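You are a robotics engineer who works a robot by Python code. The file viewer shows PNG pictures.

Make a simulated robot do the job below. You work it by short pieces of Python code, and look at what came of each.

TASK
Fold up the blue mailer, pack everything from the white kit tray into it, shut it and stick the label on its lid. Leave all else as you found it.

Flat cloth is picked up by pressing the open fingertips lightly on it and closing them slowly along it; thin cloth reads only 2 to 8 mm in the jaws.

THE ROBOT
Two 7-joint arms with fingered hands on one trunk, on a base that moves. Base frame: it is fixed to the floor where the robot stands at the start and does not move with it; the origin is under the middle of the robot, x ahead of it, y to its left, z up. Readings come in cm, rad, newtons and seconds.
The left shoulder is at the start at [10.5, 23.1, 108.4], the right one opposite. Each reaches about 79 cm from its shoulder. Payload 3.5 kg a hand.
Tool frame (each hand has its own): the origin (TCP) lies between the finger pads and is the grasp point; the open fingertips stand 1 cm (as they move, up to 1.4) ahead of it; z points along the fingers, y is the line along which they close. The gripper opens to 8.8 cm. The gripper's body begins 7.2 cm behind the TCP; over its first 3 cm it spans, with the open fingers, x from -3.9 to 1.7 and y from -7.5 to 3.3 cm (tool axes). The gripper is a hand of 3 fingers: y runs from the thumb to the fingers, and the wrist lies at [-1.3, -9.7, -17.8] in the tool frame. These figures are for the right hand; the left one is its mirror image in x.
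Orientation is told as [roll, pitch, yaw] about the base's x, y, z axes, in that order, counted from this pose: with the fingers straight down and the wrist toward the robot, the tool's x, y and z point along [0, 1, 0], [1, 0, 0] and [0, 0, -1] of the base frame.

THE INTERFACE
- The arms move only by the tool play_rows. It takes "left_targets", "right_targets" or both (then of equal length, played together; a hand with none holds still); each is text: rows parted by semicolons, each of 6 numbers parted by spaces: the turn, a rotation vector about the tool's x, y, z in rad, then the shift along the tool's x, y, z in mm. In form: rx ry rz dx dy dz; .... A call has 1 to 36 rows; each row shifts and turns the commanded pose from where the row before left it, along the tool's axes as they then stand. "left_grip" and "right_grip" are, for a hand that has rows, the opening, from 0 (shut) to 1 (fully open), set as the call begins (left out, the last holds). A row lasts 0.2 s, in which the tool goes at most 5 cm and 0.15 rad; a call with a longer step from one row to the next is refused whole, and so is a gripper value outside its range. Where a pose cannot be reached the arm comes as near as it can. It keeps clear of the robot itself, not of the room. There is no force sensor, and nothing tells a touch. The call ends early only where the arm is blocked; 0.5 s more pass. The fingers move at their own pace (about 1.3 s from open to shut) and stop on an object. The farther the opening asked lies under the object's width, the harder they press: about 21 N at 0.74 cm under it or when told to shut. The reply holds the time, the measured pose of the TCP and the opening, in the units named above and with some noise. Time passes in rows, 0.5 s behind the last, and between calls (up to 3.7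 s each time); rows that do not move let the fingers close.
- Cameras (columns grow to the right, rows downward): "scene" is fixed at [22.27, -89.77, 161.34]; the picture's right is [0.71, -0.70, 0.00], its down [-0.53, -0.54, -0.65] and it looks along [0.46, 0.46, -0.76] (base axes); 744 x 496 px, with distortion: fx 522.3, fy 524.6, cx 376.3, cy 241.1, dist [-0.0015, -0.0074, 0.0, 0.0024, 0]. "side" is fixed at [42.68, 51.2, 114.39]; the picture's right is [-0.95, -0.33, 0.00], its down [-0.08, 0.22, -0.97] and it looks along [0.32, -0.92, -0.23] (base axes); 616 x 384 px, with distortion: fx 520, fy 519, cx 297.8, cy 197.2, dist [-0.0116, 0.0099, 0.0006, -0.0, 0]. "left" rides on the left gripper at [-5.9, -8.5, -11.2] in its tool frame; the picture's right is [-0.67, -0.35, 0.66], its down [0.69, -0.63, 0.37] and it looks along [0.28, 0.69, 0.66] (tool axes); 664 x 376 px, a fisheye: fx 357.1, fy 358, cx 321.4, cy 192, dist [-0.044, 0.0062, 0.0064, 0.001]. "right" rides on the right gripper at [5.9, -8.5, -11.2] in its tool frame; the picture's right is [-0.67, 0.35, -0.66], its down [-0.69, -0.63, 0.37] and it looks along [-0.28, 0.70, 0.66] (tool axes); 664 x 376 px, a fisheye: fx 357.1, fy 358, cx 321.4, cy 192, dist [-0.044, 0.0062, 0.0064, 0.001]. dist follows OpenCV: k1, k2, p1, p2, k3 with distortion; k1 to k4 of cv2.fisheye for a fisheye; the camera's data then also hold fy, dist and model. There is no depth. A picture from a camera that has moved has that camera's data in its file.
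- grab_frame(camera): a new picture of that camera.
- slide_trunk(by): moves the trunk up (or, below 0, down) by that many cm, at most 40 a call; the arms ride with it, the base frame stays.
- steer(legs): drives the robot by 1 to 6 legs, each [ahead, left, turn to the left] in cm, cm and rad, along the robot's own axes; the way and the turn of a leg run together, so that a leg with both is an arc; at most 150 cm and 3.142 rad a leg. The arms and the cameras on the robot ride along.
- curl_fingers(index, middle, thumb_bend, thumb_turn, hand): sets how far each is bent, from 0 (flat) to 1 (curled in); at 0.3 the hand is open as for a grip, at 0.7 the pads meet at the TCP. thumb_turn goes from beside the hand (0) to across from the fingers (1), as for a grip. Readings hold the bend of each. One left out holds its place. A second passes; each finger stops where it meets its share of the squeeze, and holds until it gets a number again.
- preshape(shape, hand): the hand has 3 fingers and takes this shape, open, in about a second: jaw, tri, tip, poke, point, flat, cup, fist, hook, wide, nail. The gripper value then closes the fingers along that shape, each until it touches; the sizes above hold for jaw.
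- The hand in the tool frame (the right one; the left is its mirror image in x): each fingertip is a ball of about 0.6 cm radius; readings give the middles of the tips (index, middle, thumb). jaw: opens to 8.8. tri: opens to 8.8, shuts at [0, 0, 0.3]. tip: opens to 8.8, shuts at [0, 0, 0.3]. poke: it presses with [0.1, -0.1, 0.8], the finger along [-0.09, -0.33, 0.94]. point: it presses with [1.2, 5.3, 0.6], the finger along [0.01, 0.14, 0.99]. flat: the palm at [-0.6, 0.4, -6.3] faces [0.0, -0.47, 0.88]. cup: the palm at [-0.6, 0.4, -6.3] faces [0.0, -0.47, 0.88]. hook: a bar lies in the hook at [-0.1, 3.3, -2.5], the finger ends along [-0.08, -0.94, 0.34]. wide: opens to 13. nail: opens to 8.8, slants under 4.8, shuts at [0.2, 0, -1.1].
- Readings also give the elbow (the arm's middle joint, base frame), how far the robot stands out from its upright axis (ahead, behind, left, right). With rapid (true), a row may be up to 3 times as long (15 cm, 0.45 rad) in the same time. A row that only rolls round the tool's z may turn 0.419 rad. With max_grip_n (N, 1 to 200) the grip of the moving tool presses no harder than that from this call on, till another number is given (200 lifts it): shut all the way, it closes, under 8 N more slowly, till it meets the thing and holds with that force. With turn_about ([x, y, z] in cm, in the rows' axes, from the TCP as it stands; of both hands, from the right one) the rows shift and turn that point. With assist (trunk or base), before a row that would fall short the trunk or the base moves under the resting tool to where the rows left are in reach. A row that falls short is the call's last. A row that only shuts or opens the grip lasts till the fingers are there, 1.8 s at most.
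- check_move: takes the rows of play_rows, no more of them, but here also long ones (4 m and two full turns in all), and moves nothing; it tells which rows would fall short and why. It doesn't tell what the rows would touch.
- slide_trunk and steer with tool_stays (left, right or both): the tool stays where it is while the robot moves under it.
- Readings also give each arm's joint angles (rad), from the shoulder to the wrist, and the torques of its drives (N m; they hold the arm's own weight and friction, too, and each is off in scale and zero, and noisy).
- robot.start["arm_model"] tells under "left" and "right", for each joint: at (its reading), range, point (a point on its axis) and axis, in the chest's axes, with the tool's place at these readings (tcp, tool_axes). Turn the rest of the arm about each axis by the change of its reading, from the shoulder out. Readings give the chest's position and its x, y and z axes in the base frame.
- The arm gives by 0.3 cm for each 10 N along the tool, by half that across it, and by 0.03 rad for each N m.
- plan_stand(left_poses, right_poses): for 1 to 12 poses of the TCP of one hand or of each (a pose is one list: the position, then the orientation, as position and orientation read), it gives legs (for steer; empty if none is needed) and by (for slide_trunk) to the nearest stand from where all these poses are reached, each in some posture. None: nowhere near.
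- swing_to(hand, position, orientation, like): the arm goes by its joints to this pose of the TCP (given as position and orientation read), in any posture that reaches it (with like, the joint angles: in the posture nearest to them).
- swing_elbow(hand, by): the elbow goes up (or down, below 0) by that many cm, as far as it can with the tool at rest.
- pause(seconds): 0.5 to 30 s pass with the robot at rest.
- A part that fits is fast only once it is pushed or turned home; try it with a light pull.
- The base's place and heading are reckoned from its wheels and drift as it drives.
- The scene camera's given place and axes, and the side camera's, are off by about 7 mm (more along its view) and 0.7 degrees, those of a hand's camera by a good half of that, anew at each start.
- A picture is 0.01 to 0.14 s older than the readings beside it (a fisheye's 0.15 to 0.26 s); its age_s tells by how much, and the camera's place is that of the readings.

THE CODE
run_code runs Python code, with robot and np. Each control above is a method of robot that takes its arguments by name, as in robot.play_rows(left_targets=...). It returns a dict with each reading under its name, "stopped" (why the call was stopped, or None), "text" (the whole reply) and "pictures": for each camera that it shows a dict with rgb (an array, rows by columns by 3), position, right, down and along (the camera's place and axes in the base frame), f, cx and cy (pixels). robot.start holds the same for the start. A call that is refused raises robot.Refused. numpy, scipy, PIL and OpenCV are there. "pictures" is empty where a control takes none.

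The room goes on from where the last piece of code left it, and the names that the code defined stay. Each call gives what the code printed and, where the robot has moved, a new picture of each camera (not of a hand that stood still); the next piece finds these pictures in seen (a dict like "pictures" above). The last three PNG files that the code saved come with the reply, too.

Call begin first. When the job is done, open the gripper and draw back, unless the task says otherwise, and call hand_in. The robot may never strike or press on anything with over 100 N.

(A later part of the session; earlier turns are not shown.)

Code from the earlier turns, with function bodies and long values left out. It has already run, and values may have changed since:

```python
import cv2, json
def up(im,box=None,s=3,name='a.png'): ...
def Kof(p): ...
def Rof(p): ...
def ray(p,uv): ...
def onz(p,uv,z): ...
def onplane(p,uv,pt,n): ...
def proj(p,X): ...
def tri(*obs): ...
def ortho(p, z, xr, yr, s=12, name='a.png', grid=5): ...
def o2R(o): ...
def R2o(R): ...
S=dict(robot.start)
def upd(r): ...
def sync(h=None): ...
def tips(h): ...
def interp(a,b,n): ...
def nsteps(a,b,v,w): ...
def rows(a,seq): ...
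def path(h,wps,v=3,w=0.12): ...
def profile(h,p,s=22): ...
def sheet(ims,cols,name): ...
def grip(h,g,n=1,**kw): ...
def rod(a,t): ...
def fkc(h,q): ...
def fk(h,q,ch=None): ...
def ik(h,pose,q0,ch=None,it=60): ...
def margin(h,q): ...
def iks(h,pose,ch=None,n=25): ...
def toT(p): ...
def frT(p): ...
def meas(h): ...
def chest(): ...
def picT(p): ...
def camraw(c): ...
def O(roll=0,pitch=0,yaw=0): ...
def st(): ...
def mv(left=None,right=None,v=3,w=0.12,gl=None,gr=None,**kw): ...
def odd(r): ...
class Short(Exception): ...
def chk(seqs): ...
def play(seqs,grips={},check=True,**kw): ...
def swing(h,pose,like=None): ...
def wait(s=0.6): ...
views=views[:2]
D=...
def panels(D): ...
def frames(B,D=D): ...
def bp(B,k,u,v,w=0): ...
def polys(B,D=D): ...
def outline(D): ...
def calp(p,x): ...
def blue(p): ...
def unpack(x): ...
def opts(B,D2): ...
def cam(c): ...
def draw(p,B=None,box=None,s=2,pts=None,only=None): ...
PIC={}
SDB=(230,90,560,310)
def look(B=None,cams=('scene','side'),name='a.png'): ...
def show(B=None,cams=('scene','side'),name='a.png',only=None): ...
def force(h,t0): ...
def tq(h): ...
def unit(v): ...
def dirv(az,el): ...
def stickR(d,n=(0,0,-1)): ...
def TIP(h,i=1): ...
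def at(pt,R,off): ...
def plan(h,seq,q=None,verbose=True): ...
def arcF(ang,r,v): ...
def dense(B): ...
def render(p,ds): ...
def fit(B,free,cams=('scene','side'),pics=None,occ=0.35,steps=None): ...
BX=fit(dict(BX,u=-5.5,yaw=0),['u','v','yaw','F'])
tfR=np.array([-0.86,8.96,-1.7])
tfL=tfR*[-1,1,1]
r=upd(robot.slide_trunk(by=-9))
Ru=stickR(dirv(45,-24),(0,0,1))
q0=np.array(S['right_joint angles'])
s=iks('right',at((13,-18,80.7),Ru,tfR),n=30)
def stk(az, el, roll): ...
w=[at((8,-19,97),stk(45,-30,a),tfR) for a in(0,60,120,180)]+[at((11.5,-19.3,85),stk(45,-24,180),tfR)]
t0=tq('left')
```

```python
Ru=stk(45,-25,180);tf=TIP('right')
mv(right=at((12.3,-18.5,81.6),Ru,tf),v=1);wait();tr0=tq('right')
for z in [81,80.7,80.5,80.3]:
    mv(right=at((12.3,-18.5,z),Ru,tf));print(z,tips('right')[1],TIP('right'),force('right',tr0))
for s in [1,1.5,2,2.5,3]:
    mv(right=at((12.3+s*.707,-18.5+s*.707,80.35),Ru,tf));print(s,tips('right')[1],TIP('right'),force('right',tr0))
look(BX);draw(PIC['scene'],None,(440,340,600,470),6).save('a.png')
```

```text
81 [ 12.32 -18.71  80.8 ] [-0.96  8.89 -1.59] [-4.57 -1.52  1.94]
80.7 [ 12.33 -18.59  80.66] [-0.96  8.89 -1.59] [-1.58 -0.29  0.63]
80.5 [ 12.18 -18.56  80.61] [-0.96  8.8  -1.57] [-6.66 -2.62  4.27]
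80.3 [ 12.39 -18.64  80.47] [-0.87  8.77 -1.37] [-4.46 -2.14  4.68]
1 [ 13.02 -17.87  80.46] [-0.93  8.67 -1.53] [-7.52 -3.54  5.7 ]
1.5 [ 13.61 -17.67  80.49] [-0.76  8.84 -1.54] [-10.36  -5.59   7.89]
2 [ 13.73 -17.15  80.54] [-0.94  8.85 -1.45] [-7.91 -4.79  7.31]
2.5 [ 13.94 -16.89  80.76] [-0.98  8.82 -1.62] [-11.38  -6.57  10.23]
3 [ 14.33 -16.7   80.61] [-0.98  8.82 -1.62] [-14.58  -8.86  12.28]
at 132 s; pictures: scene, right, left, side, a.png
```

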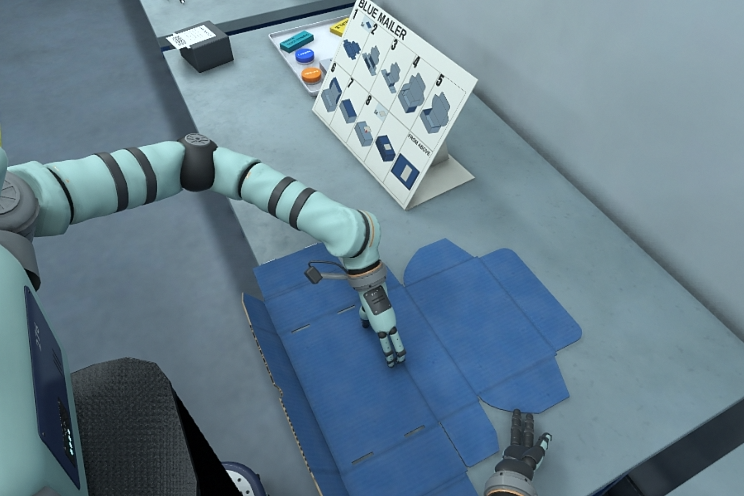

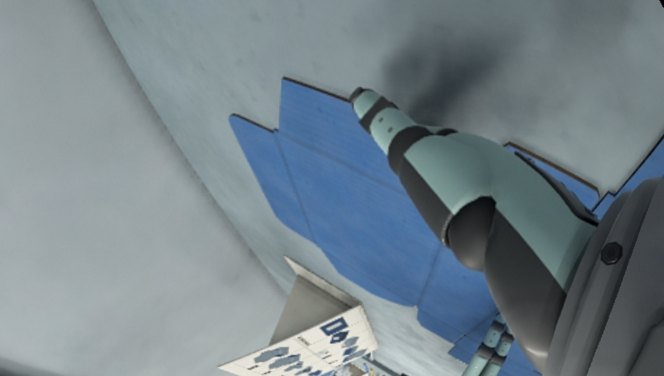

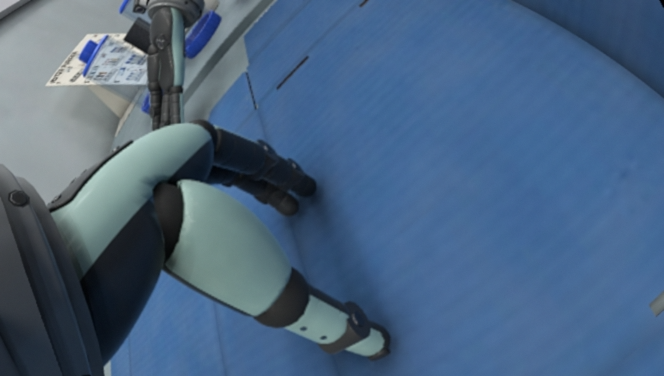

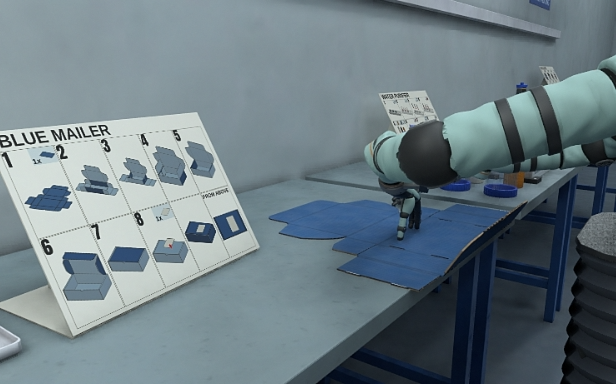

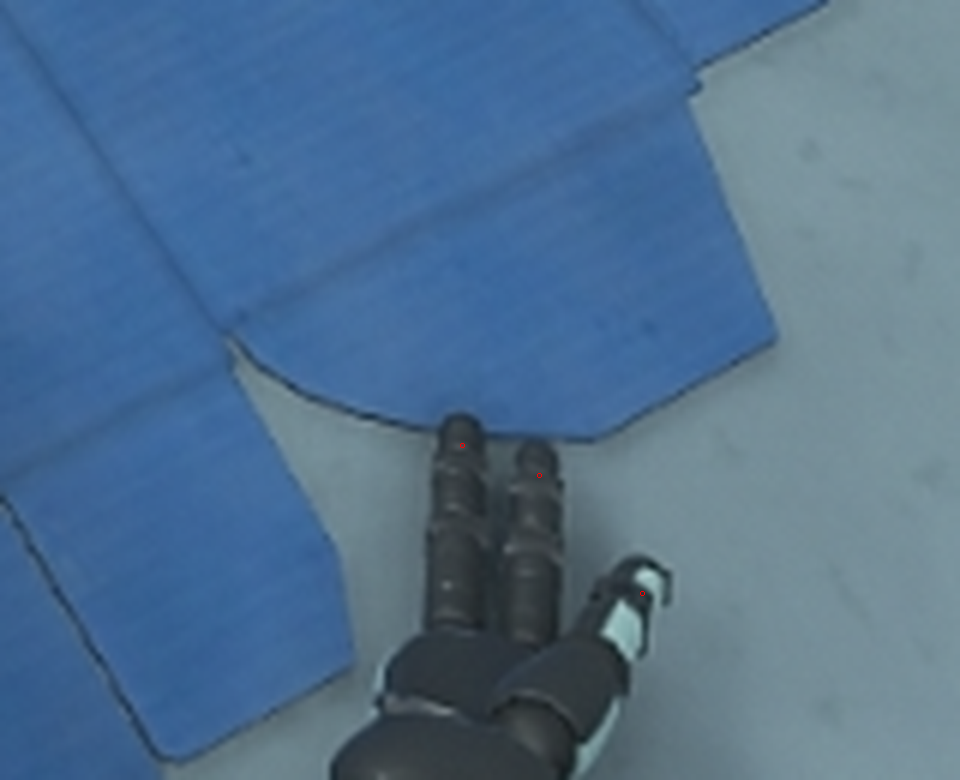

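```python
ims=[]
for z,s in [(80.8,3),(81.3,3),(82,3.05),(83,3.1)]:
    mv(right=at((12.3+s*.707,-18.5+s*.707,z),Ru,tf),v=0.25);print(z,tips('right')[1],TIP('right'),force('right',tr0))
    ims.append(draw(cam('scene'),None,(460,350,590,450),5))
sheet(ims,2,'a.png')
```

```text
80.8 [ 14.27 -16.67  80.43] [-0.91  9.06 -1.83] [-9.89 -6.51  6.92]
81.3 [ 14.23 -16.75  80.55] [-0.95  9.27 -2.18] [-7.32 -2.98  4.78]
82 [ 14.39 -16.59  81.78] [-0.91  8.97 -1.81] [-6.48 -2.58  1.93]
83 [ 14.54 -16.51  82.85] [-0.93  8.88 -1.59] [-6.69 -2.42  1.27]
at 136 s; pictures: scene, right, side, a.png
```

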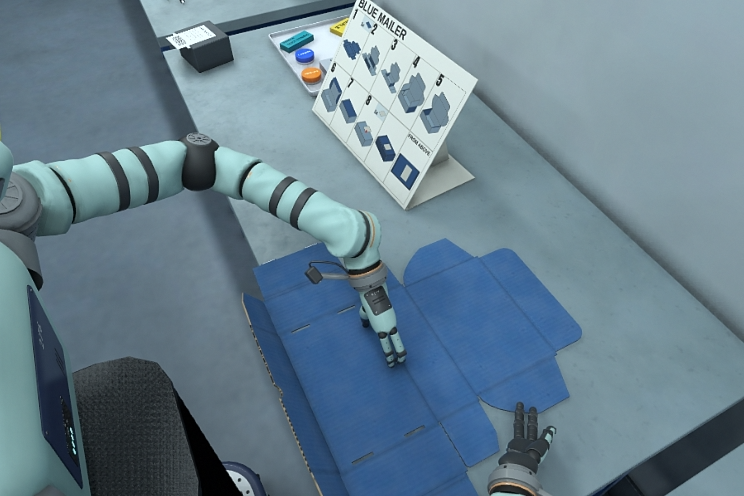

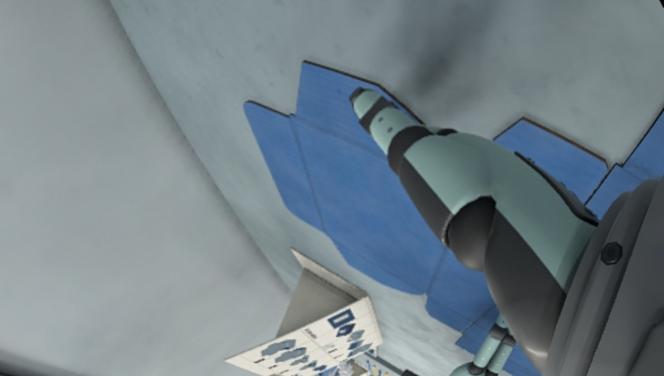

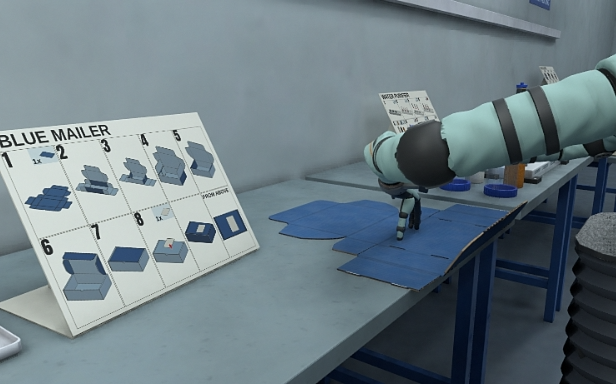

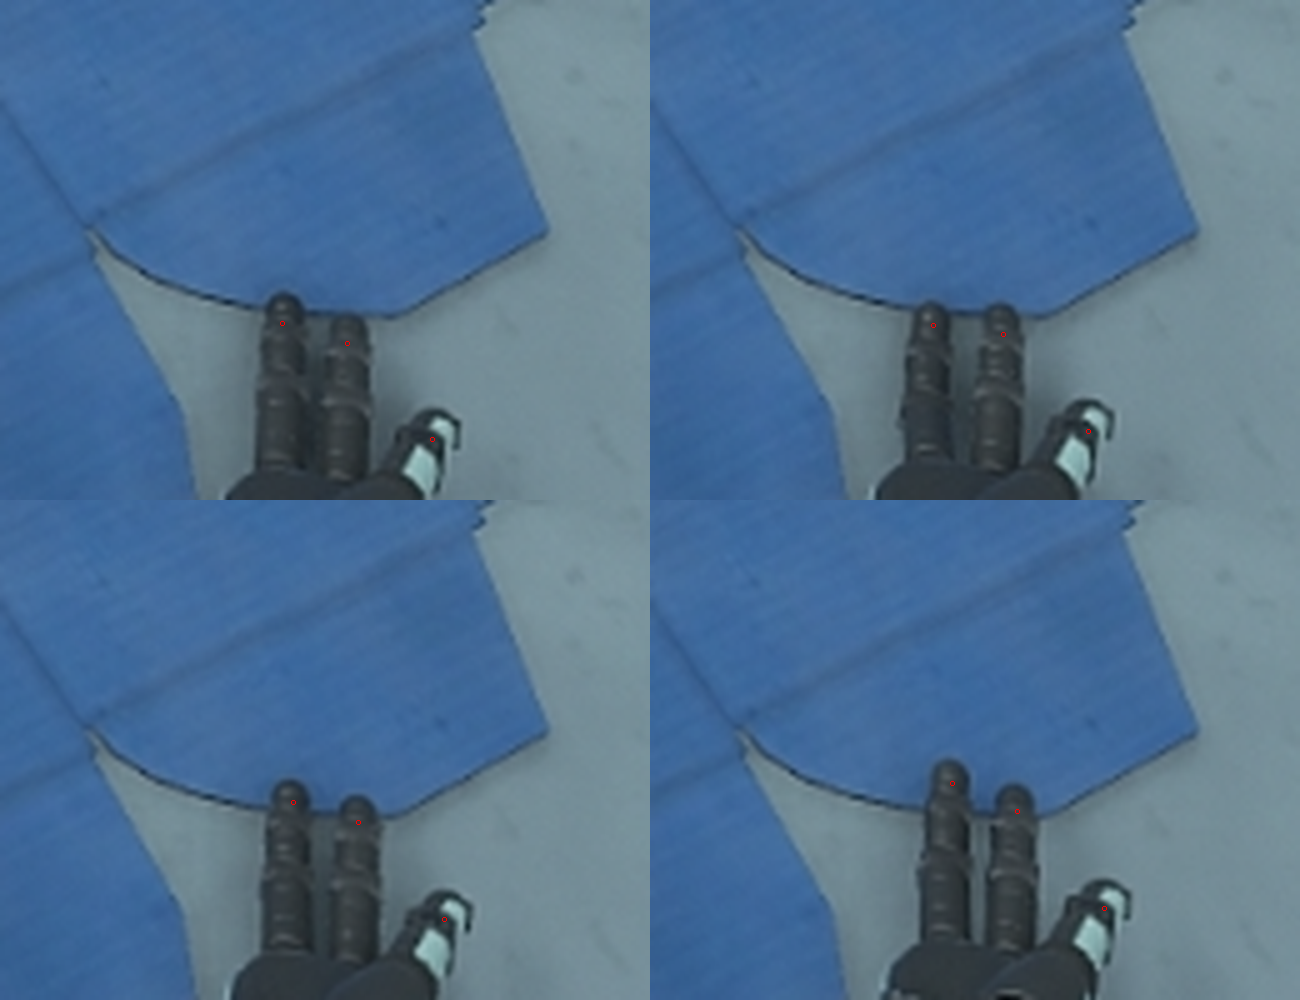

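```python
mv(right=[at((12,-18.8,83),Ru,tf),at((12,-18.8,80.9),Ru,tf)],v=1.5)
Rp=O(0,-14,-80);tl=TIP('left',2)
mv(left=[((0.3,4,84),None),at((-13.7,4,83),Rp,tl)],v=2)
look();BX=fit(BX,['u','v','yaw','F'])
p=bp(BX,'base',-8.0,2.5)
ims=[]
for z in [81,80.6,80.35]:
    mv(left=at((p[0],p[1],z),Rp,tl),v=0.4);print(tips('left')[2])
    ims.append(draw(cam('side'),BX,SDB,2))
sheet(ims,2,'a.png')
```

```text
{'u': -5.75, 'v': 0.64, 'yaw': 0.36, 'F': 60.6}
[-13.78   2.96  80.97]
[-13.62   2.89  80.83]
[-13.76   3.31  80.83]
at 143 s; pictures: scene, right, left, side, a.png
```

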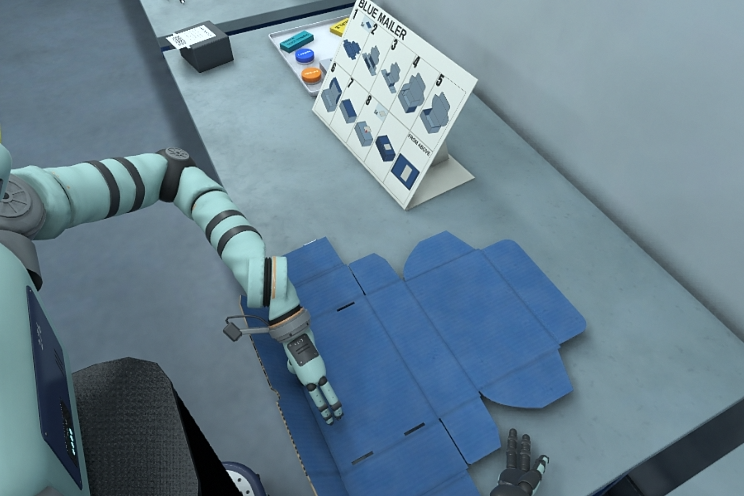

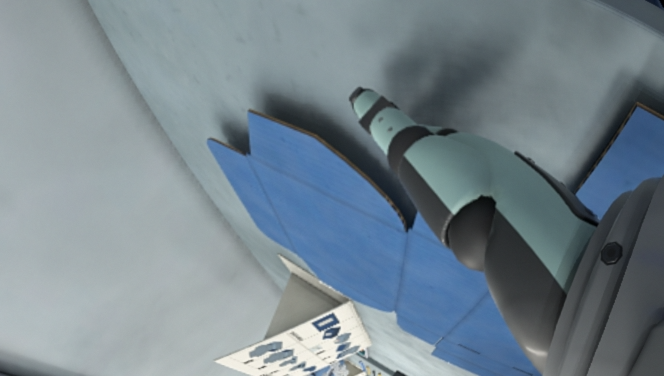

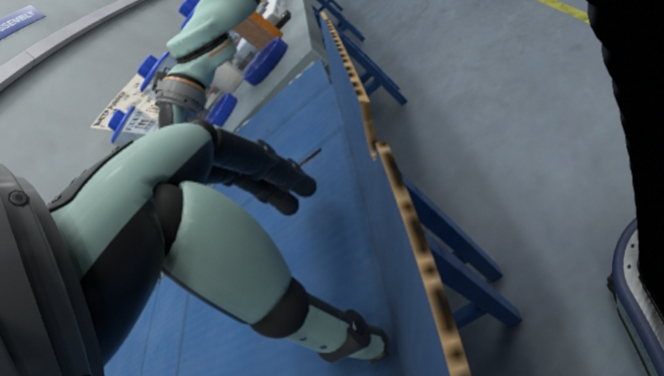

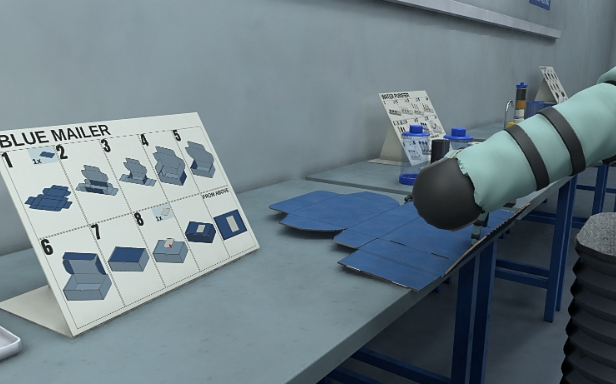

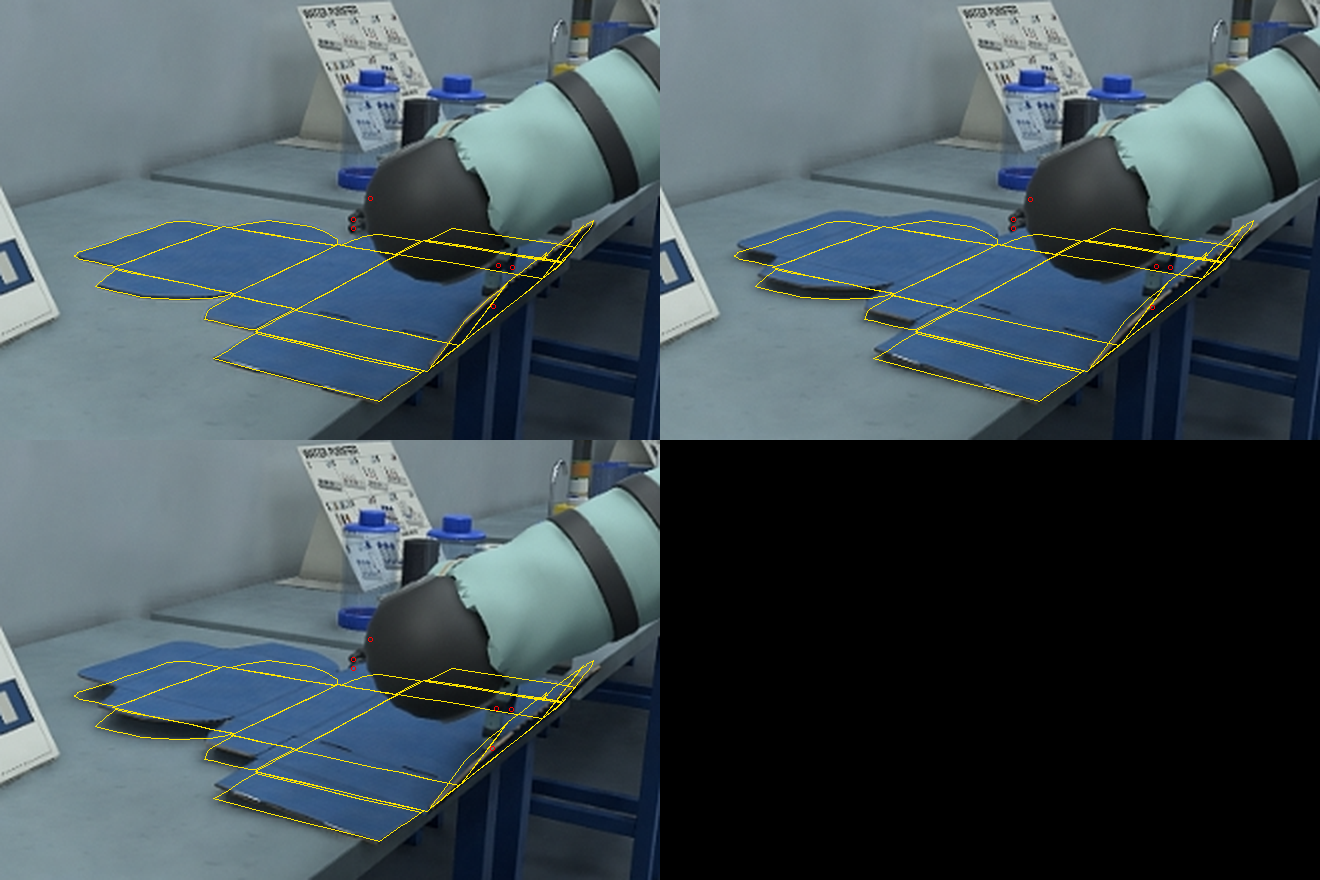

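```python
mv(right=[at((16.5,-14.6,80.9),stk(50,-24,180),tf),at((17.3,-13,81.6),stk(58,-20,180),tf)],v=0.8,w=0.06)
mv(left=at((-13.2,3.2,83),Rp,tl),v=0.4)
mv(left=((-8,8,96),O(0,0,-50)))
upd(robot.preshape(shape='flat',hand='left'))
def chain(b,t,Ls,out):
    b=np.array(b,float);t=np.array(t,float);d=np.linalg.norm(t-b);e=(t-b)/d;o=unit(np.array(out,float)-(np.array(out,float)@e)*e)
    best=None
    for a in np.linspace(0,1.7,35):
        P_=np.cumsum([[0,0]]+[[L*np.cos(k),-L*np.sin(k)] for L,k in zip(Ls,(0,a,1.8*a))],0);er=abs(np.linalg.norm(P_[-1])-d)
        if best is None or er<best[0]: best=(er,P_)
    P_=best[1];c=P_[-1]/np.linalg.norm(P_[-1]);P_=P_@np.array([[c[0],-c[1]],[c[1],c[0]]])*d/np.linalg.norm(P_[-1])
    return b+P_[:,:1]*e+P_[:,1:]*o
def skel(h,tp=None):
    m=np.array([1 if h=='right' else -1,1,1.]);tp=np.array(S[h+'_fingertips'] if tp is None else tp,float)*m;Z=[]
    for nm,b,t,Ls,out,rs in(('index',(1.0,2.3,-6.8),tp[0],(4,2.6,1.4),(0,1,-.3),(.9,.75,.65,.6)),('middle',(-1,3,-6.6),tp[1],(4.3,2.6,1.4),(0,1,-.3),(.9,.75,.65,.6)),('thumb',(.5,-2.5,-7.5),tp[2],(3.4,2.9,1.7),(.3,-1,.3),(1.4,1,.75,.6))):
        c=chain(b,t,Ls,out)
        for i in range(3):
            for f in(0,.33,.66): Z.append((nm,c[i]*(1-f)+c[i+1]*f,rs[i]*(1-f)+rs[i+1]*f))
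        Z.append((nm+'tip',c[3],.6))
    Z+=[('palm',(-.6,-2.5,-9.3),2),('palm',(-.9,.5,-7.7),1.4),('palm',(.7,0,-7.8),1.4),('wrist',(-1.3,-9.7,-17.8),5),('wrist',(-1.3,-7.9,-15.4),4),('cam',(6.3,-9.3,-12),2.4),('cam',(3.5,-7.5,-12.5),1.2)]
    for a in np.arange(0,6.28,.785): Z.append(('flange',np.array([-1.3,-5.7,-12.4])+2.6*(np.cos(a)*np.array([1,0,0])+np.sin(a)*np.array([0,.78,-.62])),1.4))
    return [z[0] for z in Z],np.array([z[1] for z in Z],float)*m,np.array([z[2] for z in Z],float)
def pdist(X,B):
    F=frames(B);out={}
    for k,v in panels(D).items():
        R,t=F[k];L=(X-t)@R;pl=np.array(v[3],np.float32)
        d=np.array([max(0,-cv2.pointPolygonTest(pl,(float(x),float(y)),True)) for x,y in L[:,:2]]);out[k]=np.hypot(d,L[:,2])-.15
    out['table']=np.hypot(np.maximum(0,-12.1-X[:,0]),np.maximum(0,X[:,2]-80))
    return out
def clear(h,pose,B,tp=None,lim=0.8,skip=()):
    nm,X,r=skel(h,tp);X=pose[0]+X@pose[1].T;res={}
    for k,d in pdist(X,B).items():
        if k in skip: continue
        for n,x in zip(nm,d-r):
            if x<lim and x<res.get((n,k),9): res[(n,k)]=x
    return ', '.join(f'{a}-{b} {x:.1f}' for (a,b),x in sorted(res.items(),key=lambda z:z[1])[:7])
def hh(pl,pr,tl_=None,tr_=None):
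    n1,X1,r1=skel('left',tl_);n2,X2,r2=skel('right',tr_);X1=pl[0]+X1@pl[1].T;X2=pr[0]+X2@pr[1].T
    d=np.linalg.norm(X1[:,None]-X2[None],axis=2)-r1[:,None]-r2[None];i,j=np.unravel_index(d.argmin(),d.shape);return n1[i],n2[j],round(d.min(),1)
wait();look();BX=fit(dict(BX,B=8),['u','v','yaw','F','B','lid','wR']);show(BX);print(S['left_fingertips'])
for az,el,ro,u in[(-35,-38,-15,-2.5),(-35,-42,-15,-3),(-45,-36,-20,-3.5),(-20,-38,-20,-3)]:
    ps=at((u,-4,80.9),stk(az,el,ro),tfL);print(az,el,clear('left',ps,dict(BX,B=120,lid=15,wR=0),lim=2,skip=('base','table')));plan('left',path('left',[ps]))
```

```text
{'u': -5.5, 'v': 0.52, 'yaw': 0.86, 'F': 52.6, 'B': 8.0, 'lid': 0.0, 'wR': 12.96}
[[-0.97, 8.03, -2.03], [0.81, 8.92, -1.54], [-3.41, 4.71, -3.99]]
-35 -38 wrist-T 0.7, wrist-lid 1.1, flange-F 1.8
left ok margin 0.28 lowest elbow/wrist 95.0 [ 0.98  0.61 -1.25  2.06  0.77 -1.38  1.67]
-35 -42 wrist-T -0.5, wrist-lid 0.3
left ok margin 0.28 lowest elbow/wrist 96.6 [ 1.05  0.61 -1.27  2.06  0.9  -1.44  1.72]
-45 -36 wrist-T 0.6, wrist-lid 0.7, wrist-wL 1.2, flange-F 1.6
left ok margin 0.28 lowest elbow/wrist 94.4 [ 0.9   0.69 -1.19  2.07  0.79 -1.17  1.43]
-20 -38 flange-F 1.2, thumb-F 1.9
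left ok margin 0.26 lowest elbow/wrist 93.9 [ 0.99  0.46 -1.3   2.04  0.76 -1.7   2.18]
at 151 s; pictures: scene, right, left, side, a.png
```

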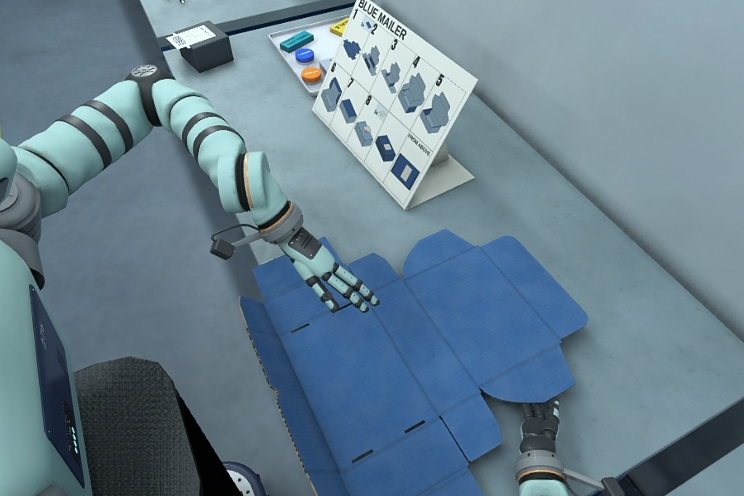

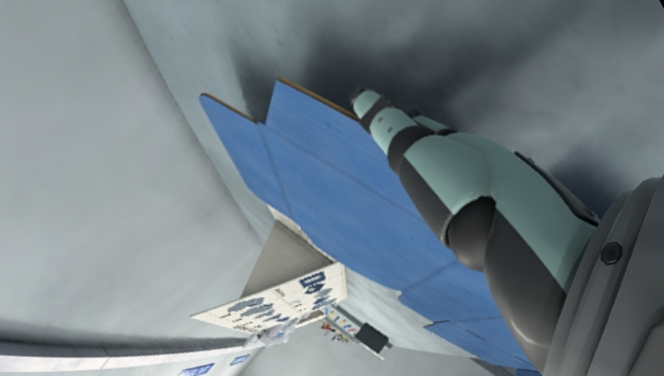

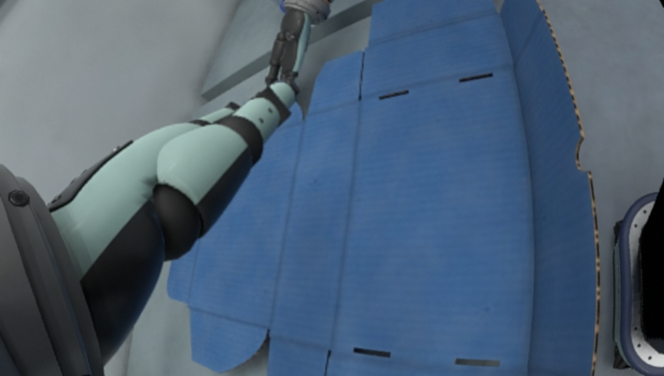

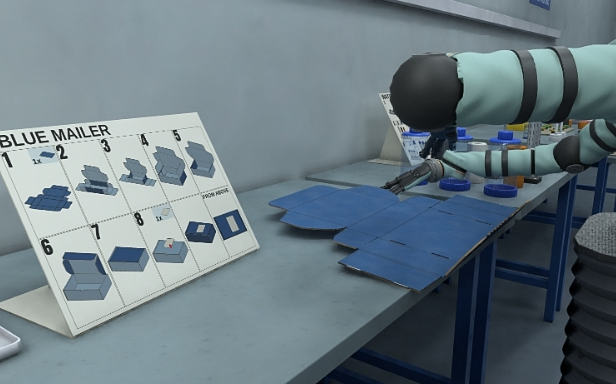

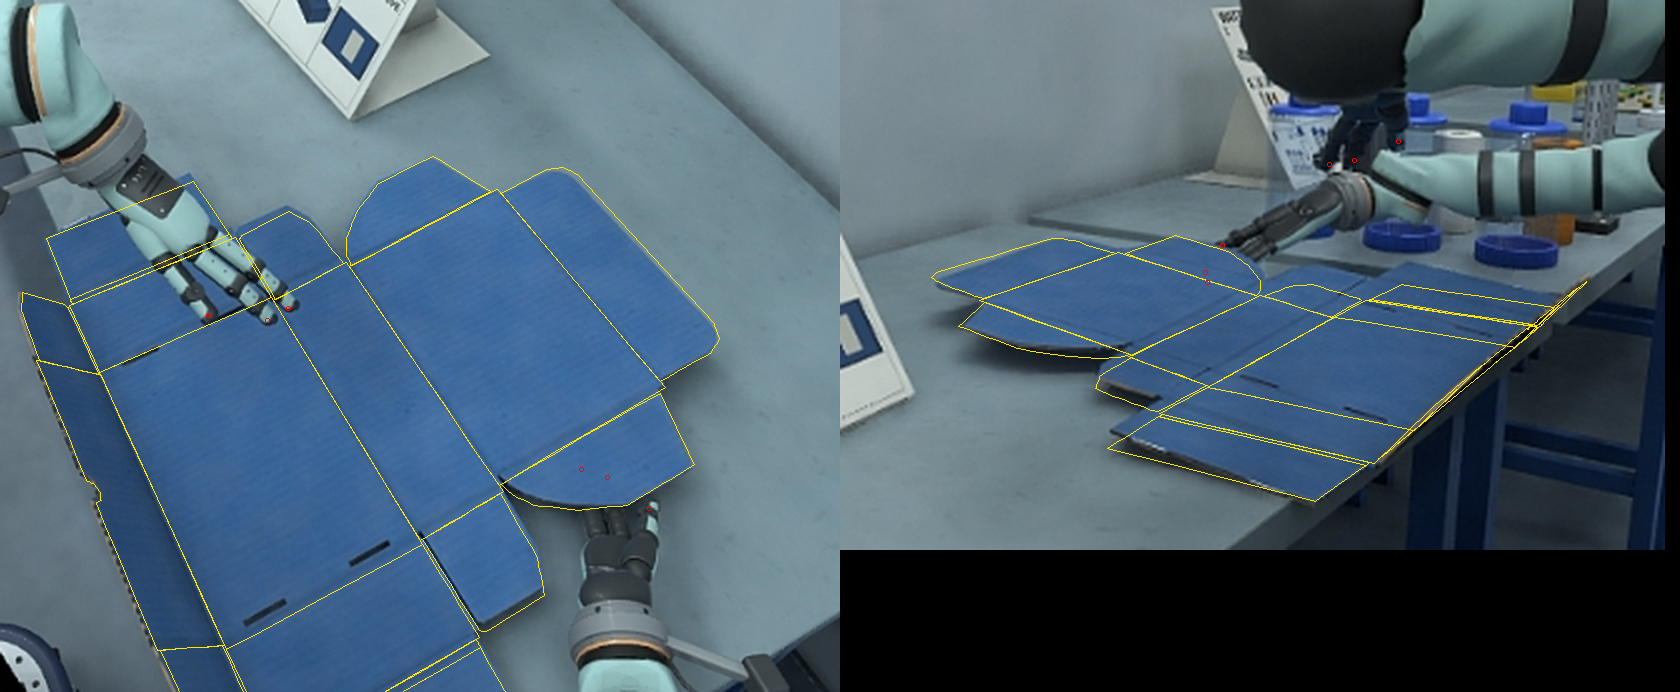

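```python
for nm,uv in [('orange',(514,188)),('white',(477,184)),('black',(439,179)),('jar',(458,166))]: print(nm,onz(PIC['side'],uv,80))
tl=TIP('left');Rl=stk(-25,-37,-20)
mv(left=[at((-3,-4,90),Rl,tl),at((-3,-4,84),Rl,tl)]);wait();t0=tq('left')
mv(left=at((-3,-4,80.9),Rl,tl),v=0.6);print(tips('left'),force('left',t0))
mv(left=at((-3,-4,80.1),Rl,tl),v=0.4);print(tips('left'),force('left',t0))
look();BX=fit(dict(BX,F=61,B=10),['u','v','yaw','F','B','lid','wR']);show(BX)
def lidpose(phi,az,el,r=15,v=-10.5):
    a=np.radians(phi);p=bp(BX,'base',D['a']+r*np.cos(a),v,r*np.sin(a));n=np.array([-np.sin(a),0,np.cos(a)])
    return at(p,stickR(dirv(az,el),n),tf),np.degrees(np.arcsin(-dirv(az,el)@n))
q=np.array(S['right_joint angles'])
for phi in [10,25,40,55,70,90,110]:
    out=[]
    for az in range(55,111,5):
        for el in (-25,-15,-8,0,8):
            ps,sl=lidpose(phi,az,el);wz=(ps[0]+ps[1]@np.array([-1.3,-9.7,-17.8]))[2]
            if wz<88 or sl<-8: continue
            q2,e=ik('right',ps,q,it=25)
            if e<.01 and q2[3]>.45: out.append((round(abs(sl),1),az,el,round(margin('right',q2),2),q2))
    out.sort(key=lambda z:z[0]);print(phi,[o[:4] for o in out[:5]]);q=out[0][4]
```

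```text
orange [ -4.45 -58.74  80.  ]
white [  6.44 -57.82  80.  ]
black [ 19.04 -58.2   80.  ]
jar [ 22.92 -85.75  80.  ]
[[-4.11 -5.41 81.94]
 [-2.71 -4.07 81.18]
 [-7.89 -6.43 84.24]] [ 1.18 -0.38  2.82]
[[-4.24 -5.36 81.26]
 [-2.76 -3.9  80.61]
 [-8.05 -6.37 83.52]] [0.75 2.01 9.44]
{'u': -5.56, 'v': 0.77, 'yaw': 1.1, 'F': 58.52, 'B': 10.0, 'lid': -0.48, 'wR': 15.44}
10 [(np.float64(19.0), 65, -15, np.float64(0.19)), (np.float64(19.8), 60, -15, np.float64(0.27)), (np.float64(20.6), 55, -15, np.float64(0.35)), (np.float64(28.0), 70, -25, np.float64(0.25)), (np.float64(28.9), 65, -25, np.float64(0.33))]
25 [(np.float64(15.6), 70, -8, np.float64(0.08)), (np.float64(17.6), 65, -8, np.float64(0.16)), (np.float64(19.6), 60, -8, np.float64(0.23)), (np.float64(19.9), 75, -15, np.float64(0.1)), (np.float64(21.5), 55, -8, np.float64(0.32))]
40 [(np.float64(9.6), 75, 0, np.float64(0.03)), (np.float64(12.5), 80, -8, np.float64(0.03)), (np.float64(12.7), 70, 0, np.float64(0.05)), (np.float64(15.7), 75, -8, np.float64(0.09)), (np.float64(15.8), 65, 0, np.float64(0.13))]
55 [(np.float64(3.5), 80, 8, np.float64(0.03)), (np.float64(4.1), 85, 0, np.float64(0.03)), (np.float64(4.6), 90, -8, np.float64(0.03)), (np.float64(7.5), 75, 8, np.float64(0.03)), (np.float64(8.2), 80, 0, np.float64(0.03))]
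70 [(np.float64(0.0), 90, 0, np.float64(0.03)), (np.float64(0.2), 100, -25, np.float64(0.03)), (np.float64(0.5), 95, -15, np.float64(0.04)), (np.float64(1.9), 85, 8, np.float64(0.03)), (np.float64(1.9), 95, -8, np.float64(0.03))]
90 [(np.float64(0.0), 90, -25, np.float64(0.27)), (np.float64(0.0), 90, -15, np.float64(0.21)), (np.float64(0.0), 90, -8, np.float64(0.16)), (np.float64(0.0), 90, 0, np.float64(0.09)), (np.float64(4.5), 85, -25, np.float64(0.38))]
110 [(np.float64(0.0), 90, 0, np.float64(0.14)), (np.float64(0.2), 80, -25, np.float64(0.47)), (np.float64(0.5), 85, -15, np.float64(0.34)), (np.float64(1.9), 85, -8, np.float64(0.3)), (np.float64(2.7), 90, -8, np.float64(0.2))]
at 156 s; pictures: scene, left, side, a.png
```

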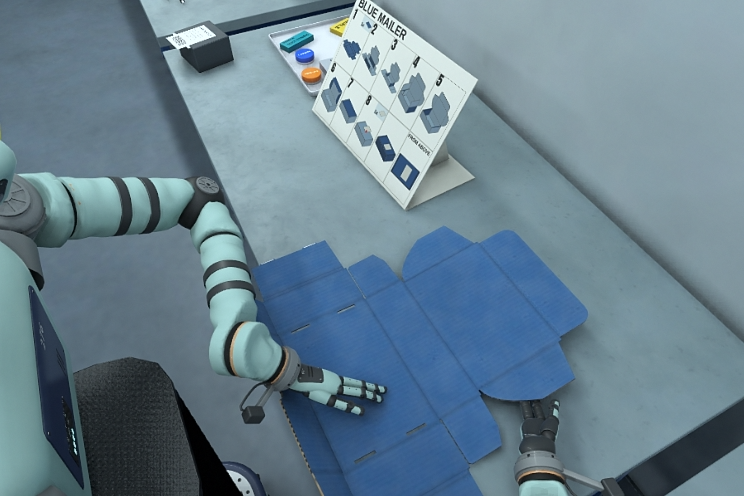

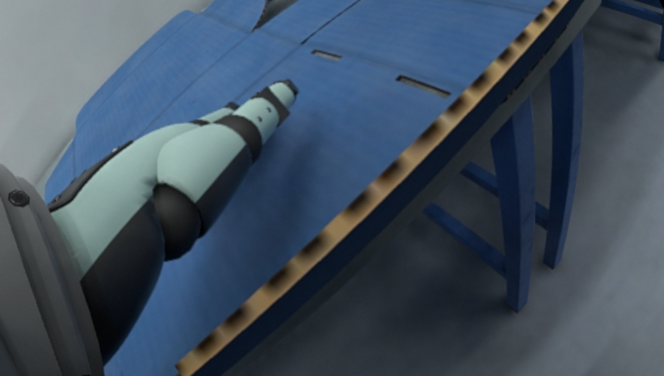

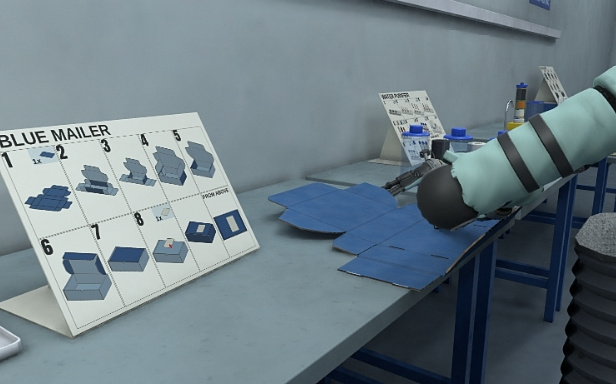

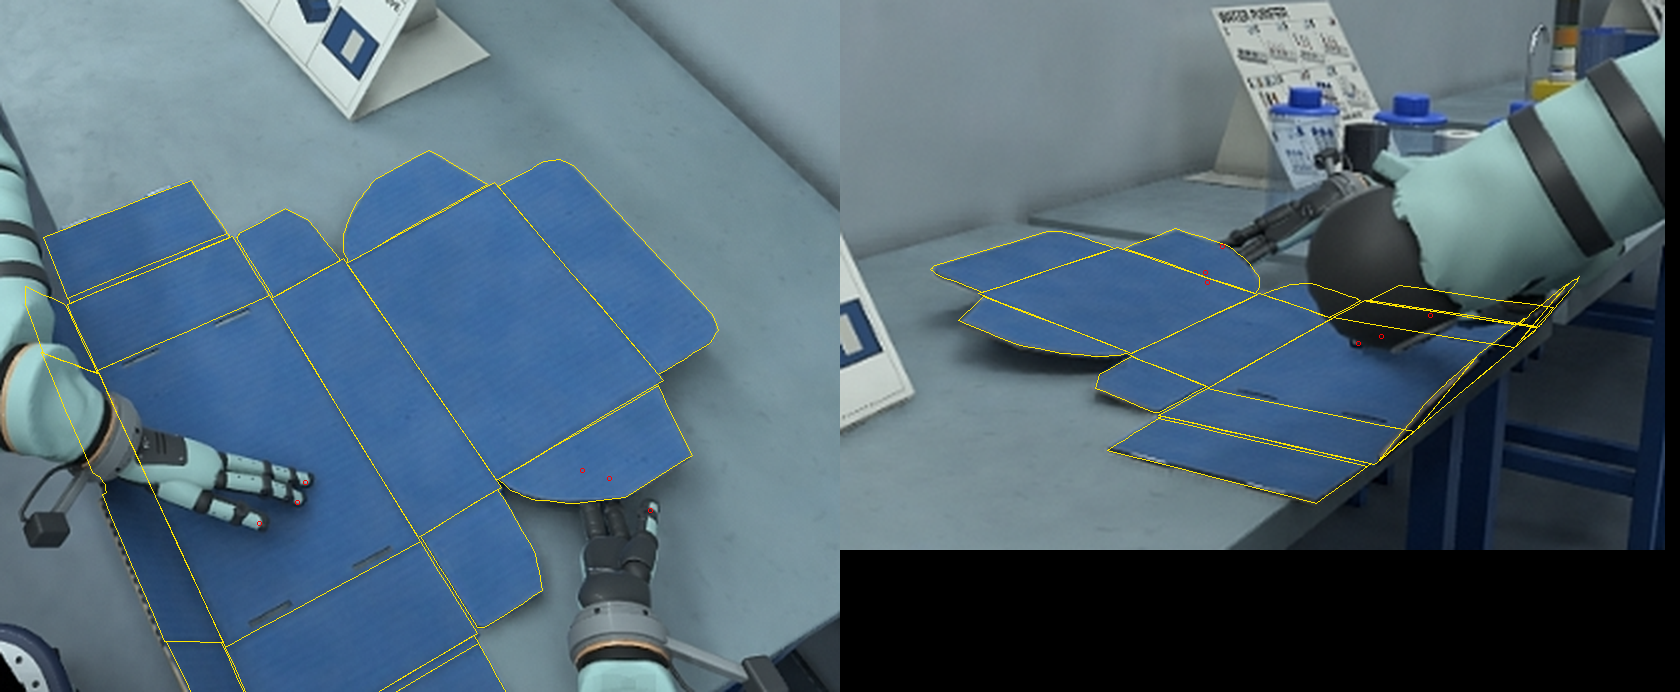

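```python
key=[(8,60,-17),(16,63,-14),(25,66,-11),(40,70,-7),(55,75,-5),(70,82,-10),(90,85,-20),(110,82,-25),(130,78,-25)]
K=np.array(key,float)
def lp(phi): return lidpose(phi,np.interp(phi,K[:,0],K[:,1]),np.interp(phi,K[:,0],K[:,2]),v=np.interp(phi,[8,25],[-12.5,-10.5]))[0]
plan('right',path('right',[lp(a) for a in range(10,126,5)]));print(chk({'right':path('right',[lp(a) for a in range(10,126,5)])}))
mv(left=at((-3,-4,79.8),Rl,tl))
mv(right=[lp(a) for a in range(10,51,5)],v=0.7,w=0.06);wait();st();print(force('left',t0))
look();BX=fit(dict(BX,B=55,lid=8,wR=15),['u','v','yaw','B','lid','wR']);show(BX)
```

```text
right ok margin 0.12 lowest elbow/wrist 89.7 [ 0.39  0.76 -0.07  1.98  2.26 -1.73  0.63]
(True, 'every row is in reach\nright fingertips at the last pose, as now bent (base frame): [[44.6, -67.9, 94.0], [45.9, -68.2, 92.4], [41.5, -69.3, 96.9]]')
left [-11.7   -3.14  78.6 ] [-15.6  -4.5 -11.7] err [0.22 0.19 0.41] w 8.06 q [ 1.05  0.55 -1.41  2.06  0.65 -1.54  2.15] elb [-19.74  33.34  97.19]
right [  6.65 -13.09  97.29] [118.3  29.8  37.4] err [-0.05 -0.19 -0.2 ] w 0.0 q [ 0.77  0.5  -0.09  1.09  2.57 -1.61  1.29] elb [-23.69 -33.99  93.35]
[ 2.8   2.63 15.34]
{'u': -6.18, 'v': 0.83, 'yaw': 8.22, 'B': 51.56, 'lid': 2.96, 'wR': 32.52}
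at 163 s; pictures: scene, right, side, a.png
```

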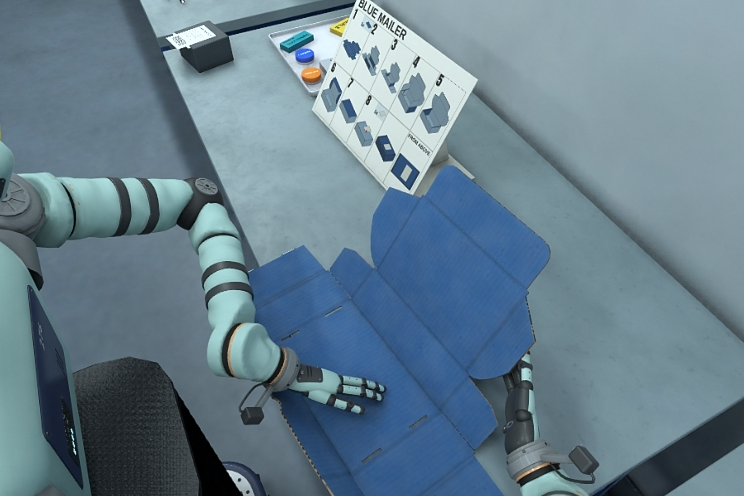

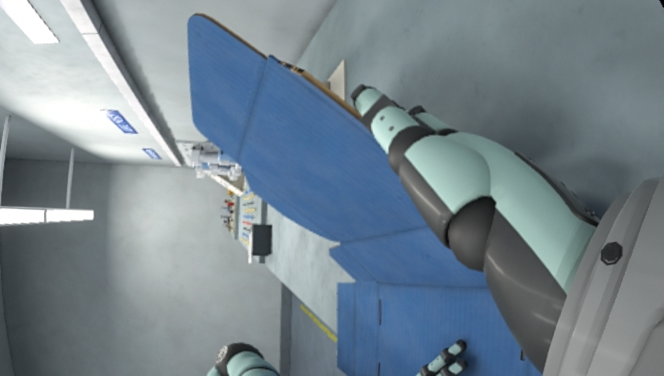

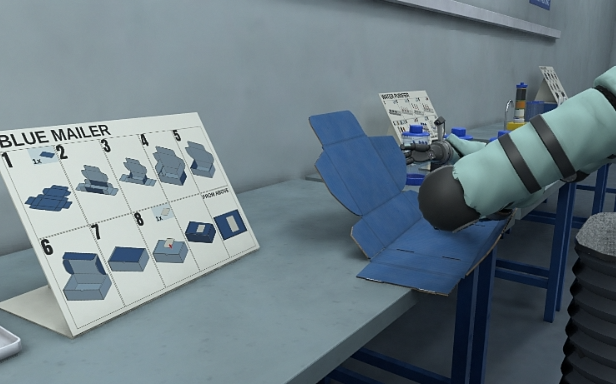

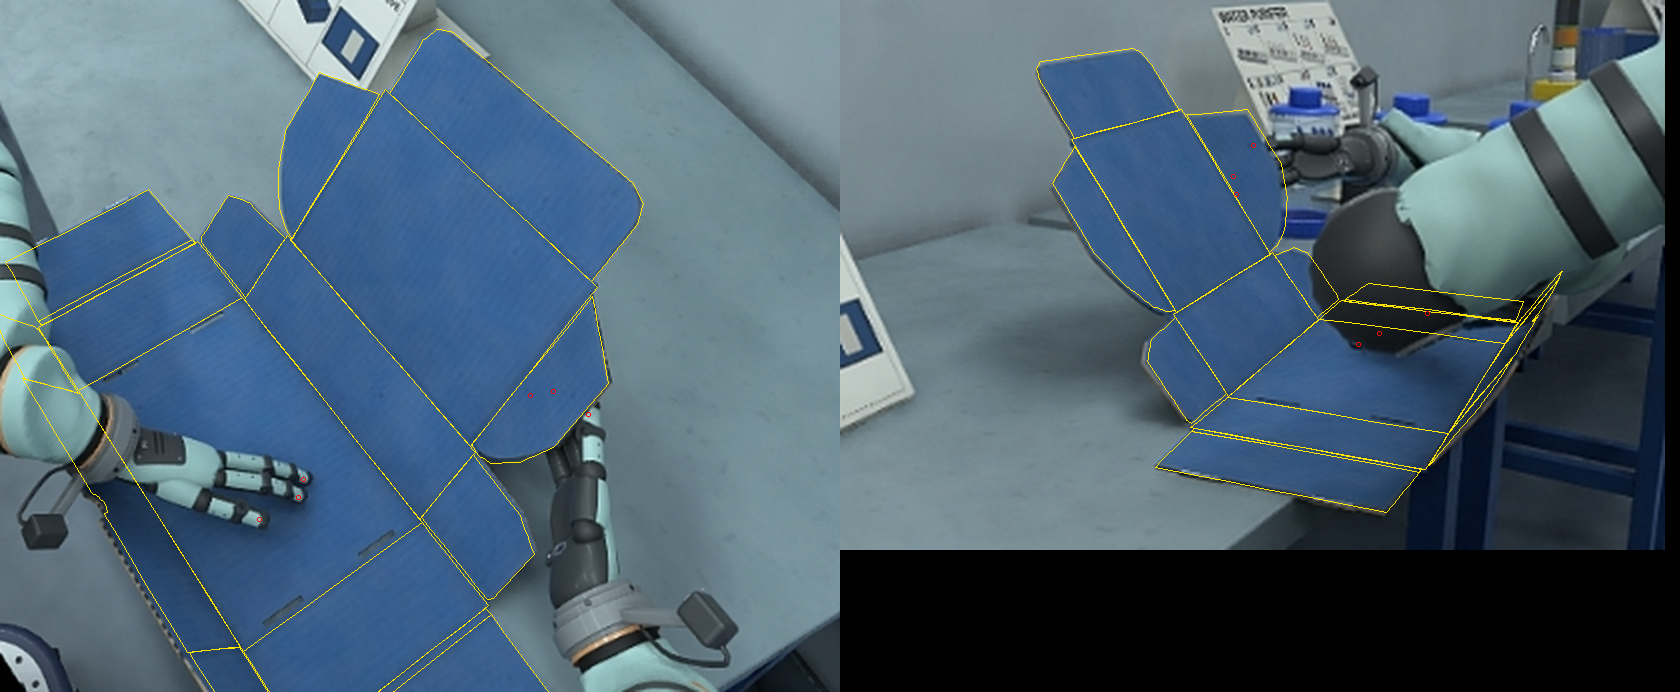

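```python
def lidpose(phi,az,el,r=15,v=-10.5):
    a=np.radians(phi);p=bp(BX,'base',D['a']+r*np.cos(a),v,r*np.sin(a));n=frames(BX)['base'][0]@np.array([-np.sin(a),0,np.cos(a)])
    return at(p,stickR(dirv(az+BX['yaw'],el),n),tf),0
for a0,a1 in[(55,65),(70,80),(85,95)]:
    mv(right=[lp(a) for a in range(a0,a1+1,5)],v=0.7,w=0.06);wait(0.5)
    look();BX=fit(dict(BX,B=BX['B']+15),['u','v','yaw','B','lid','wR'])
    if abs(BX['yaw'])>14: break
show(BX);print(force('left',t0),clear('left',meas('left'),BX,lim=2))
```

```text
{'u': -6.43, 'v': 0.89, 'yaw': 9.48, 'B': 66.56, 'lid': 3.44, 'wR': 29.56}
{'u': -6.43, 'v': 0.89, 'yaw': 9.48, 'B': 81.56, 'lid': 5.44, 'wR': 25.08}
{'u': -6.24, 'v': 0.76, 'yaw': 9.48, 'B': 96.56, 'lid': 5.44, 'wR': 19.56}
[ 2.6   1.77 13.31] flange-F -0.4, middletip-base -0.3, middletip-table 0.0, middle-base 0.1, middle-table 0.4, indextip-base 0.5, indextip-table 0.8
at 172 s; pictures: scene, right, side, a.png
```

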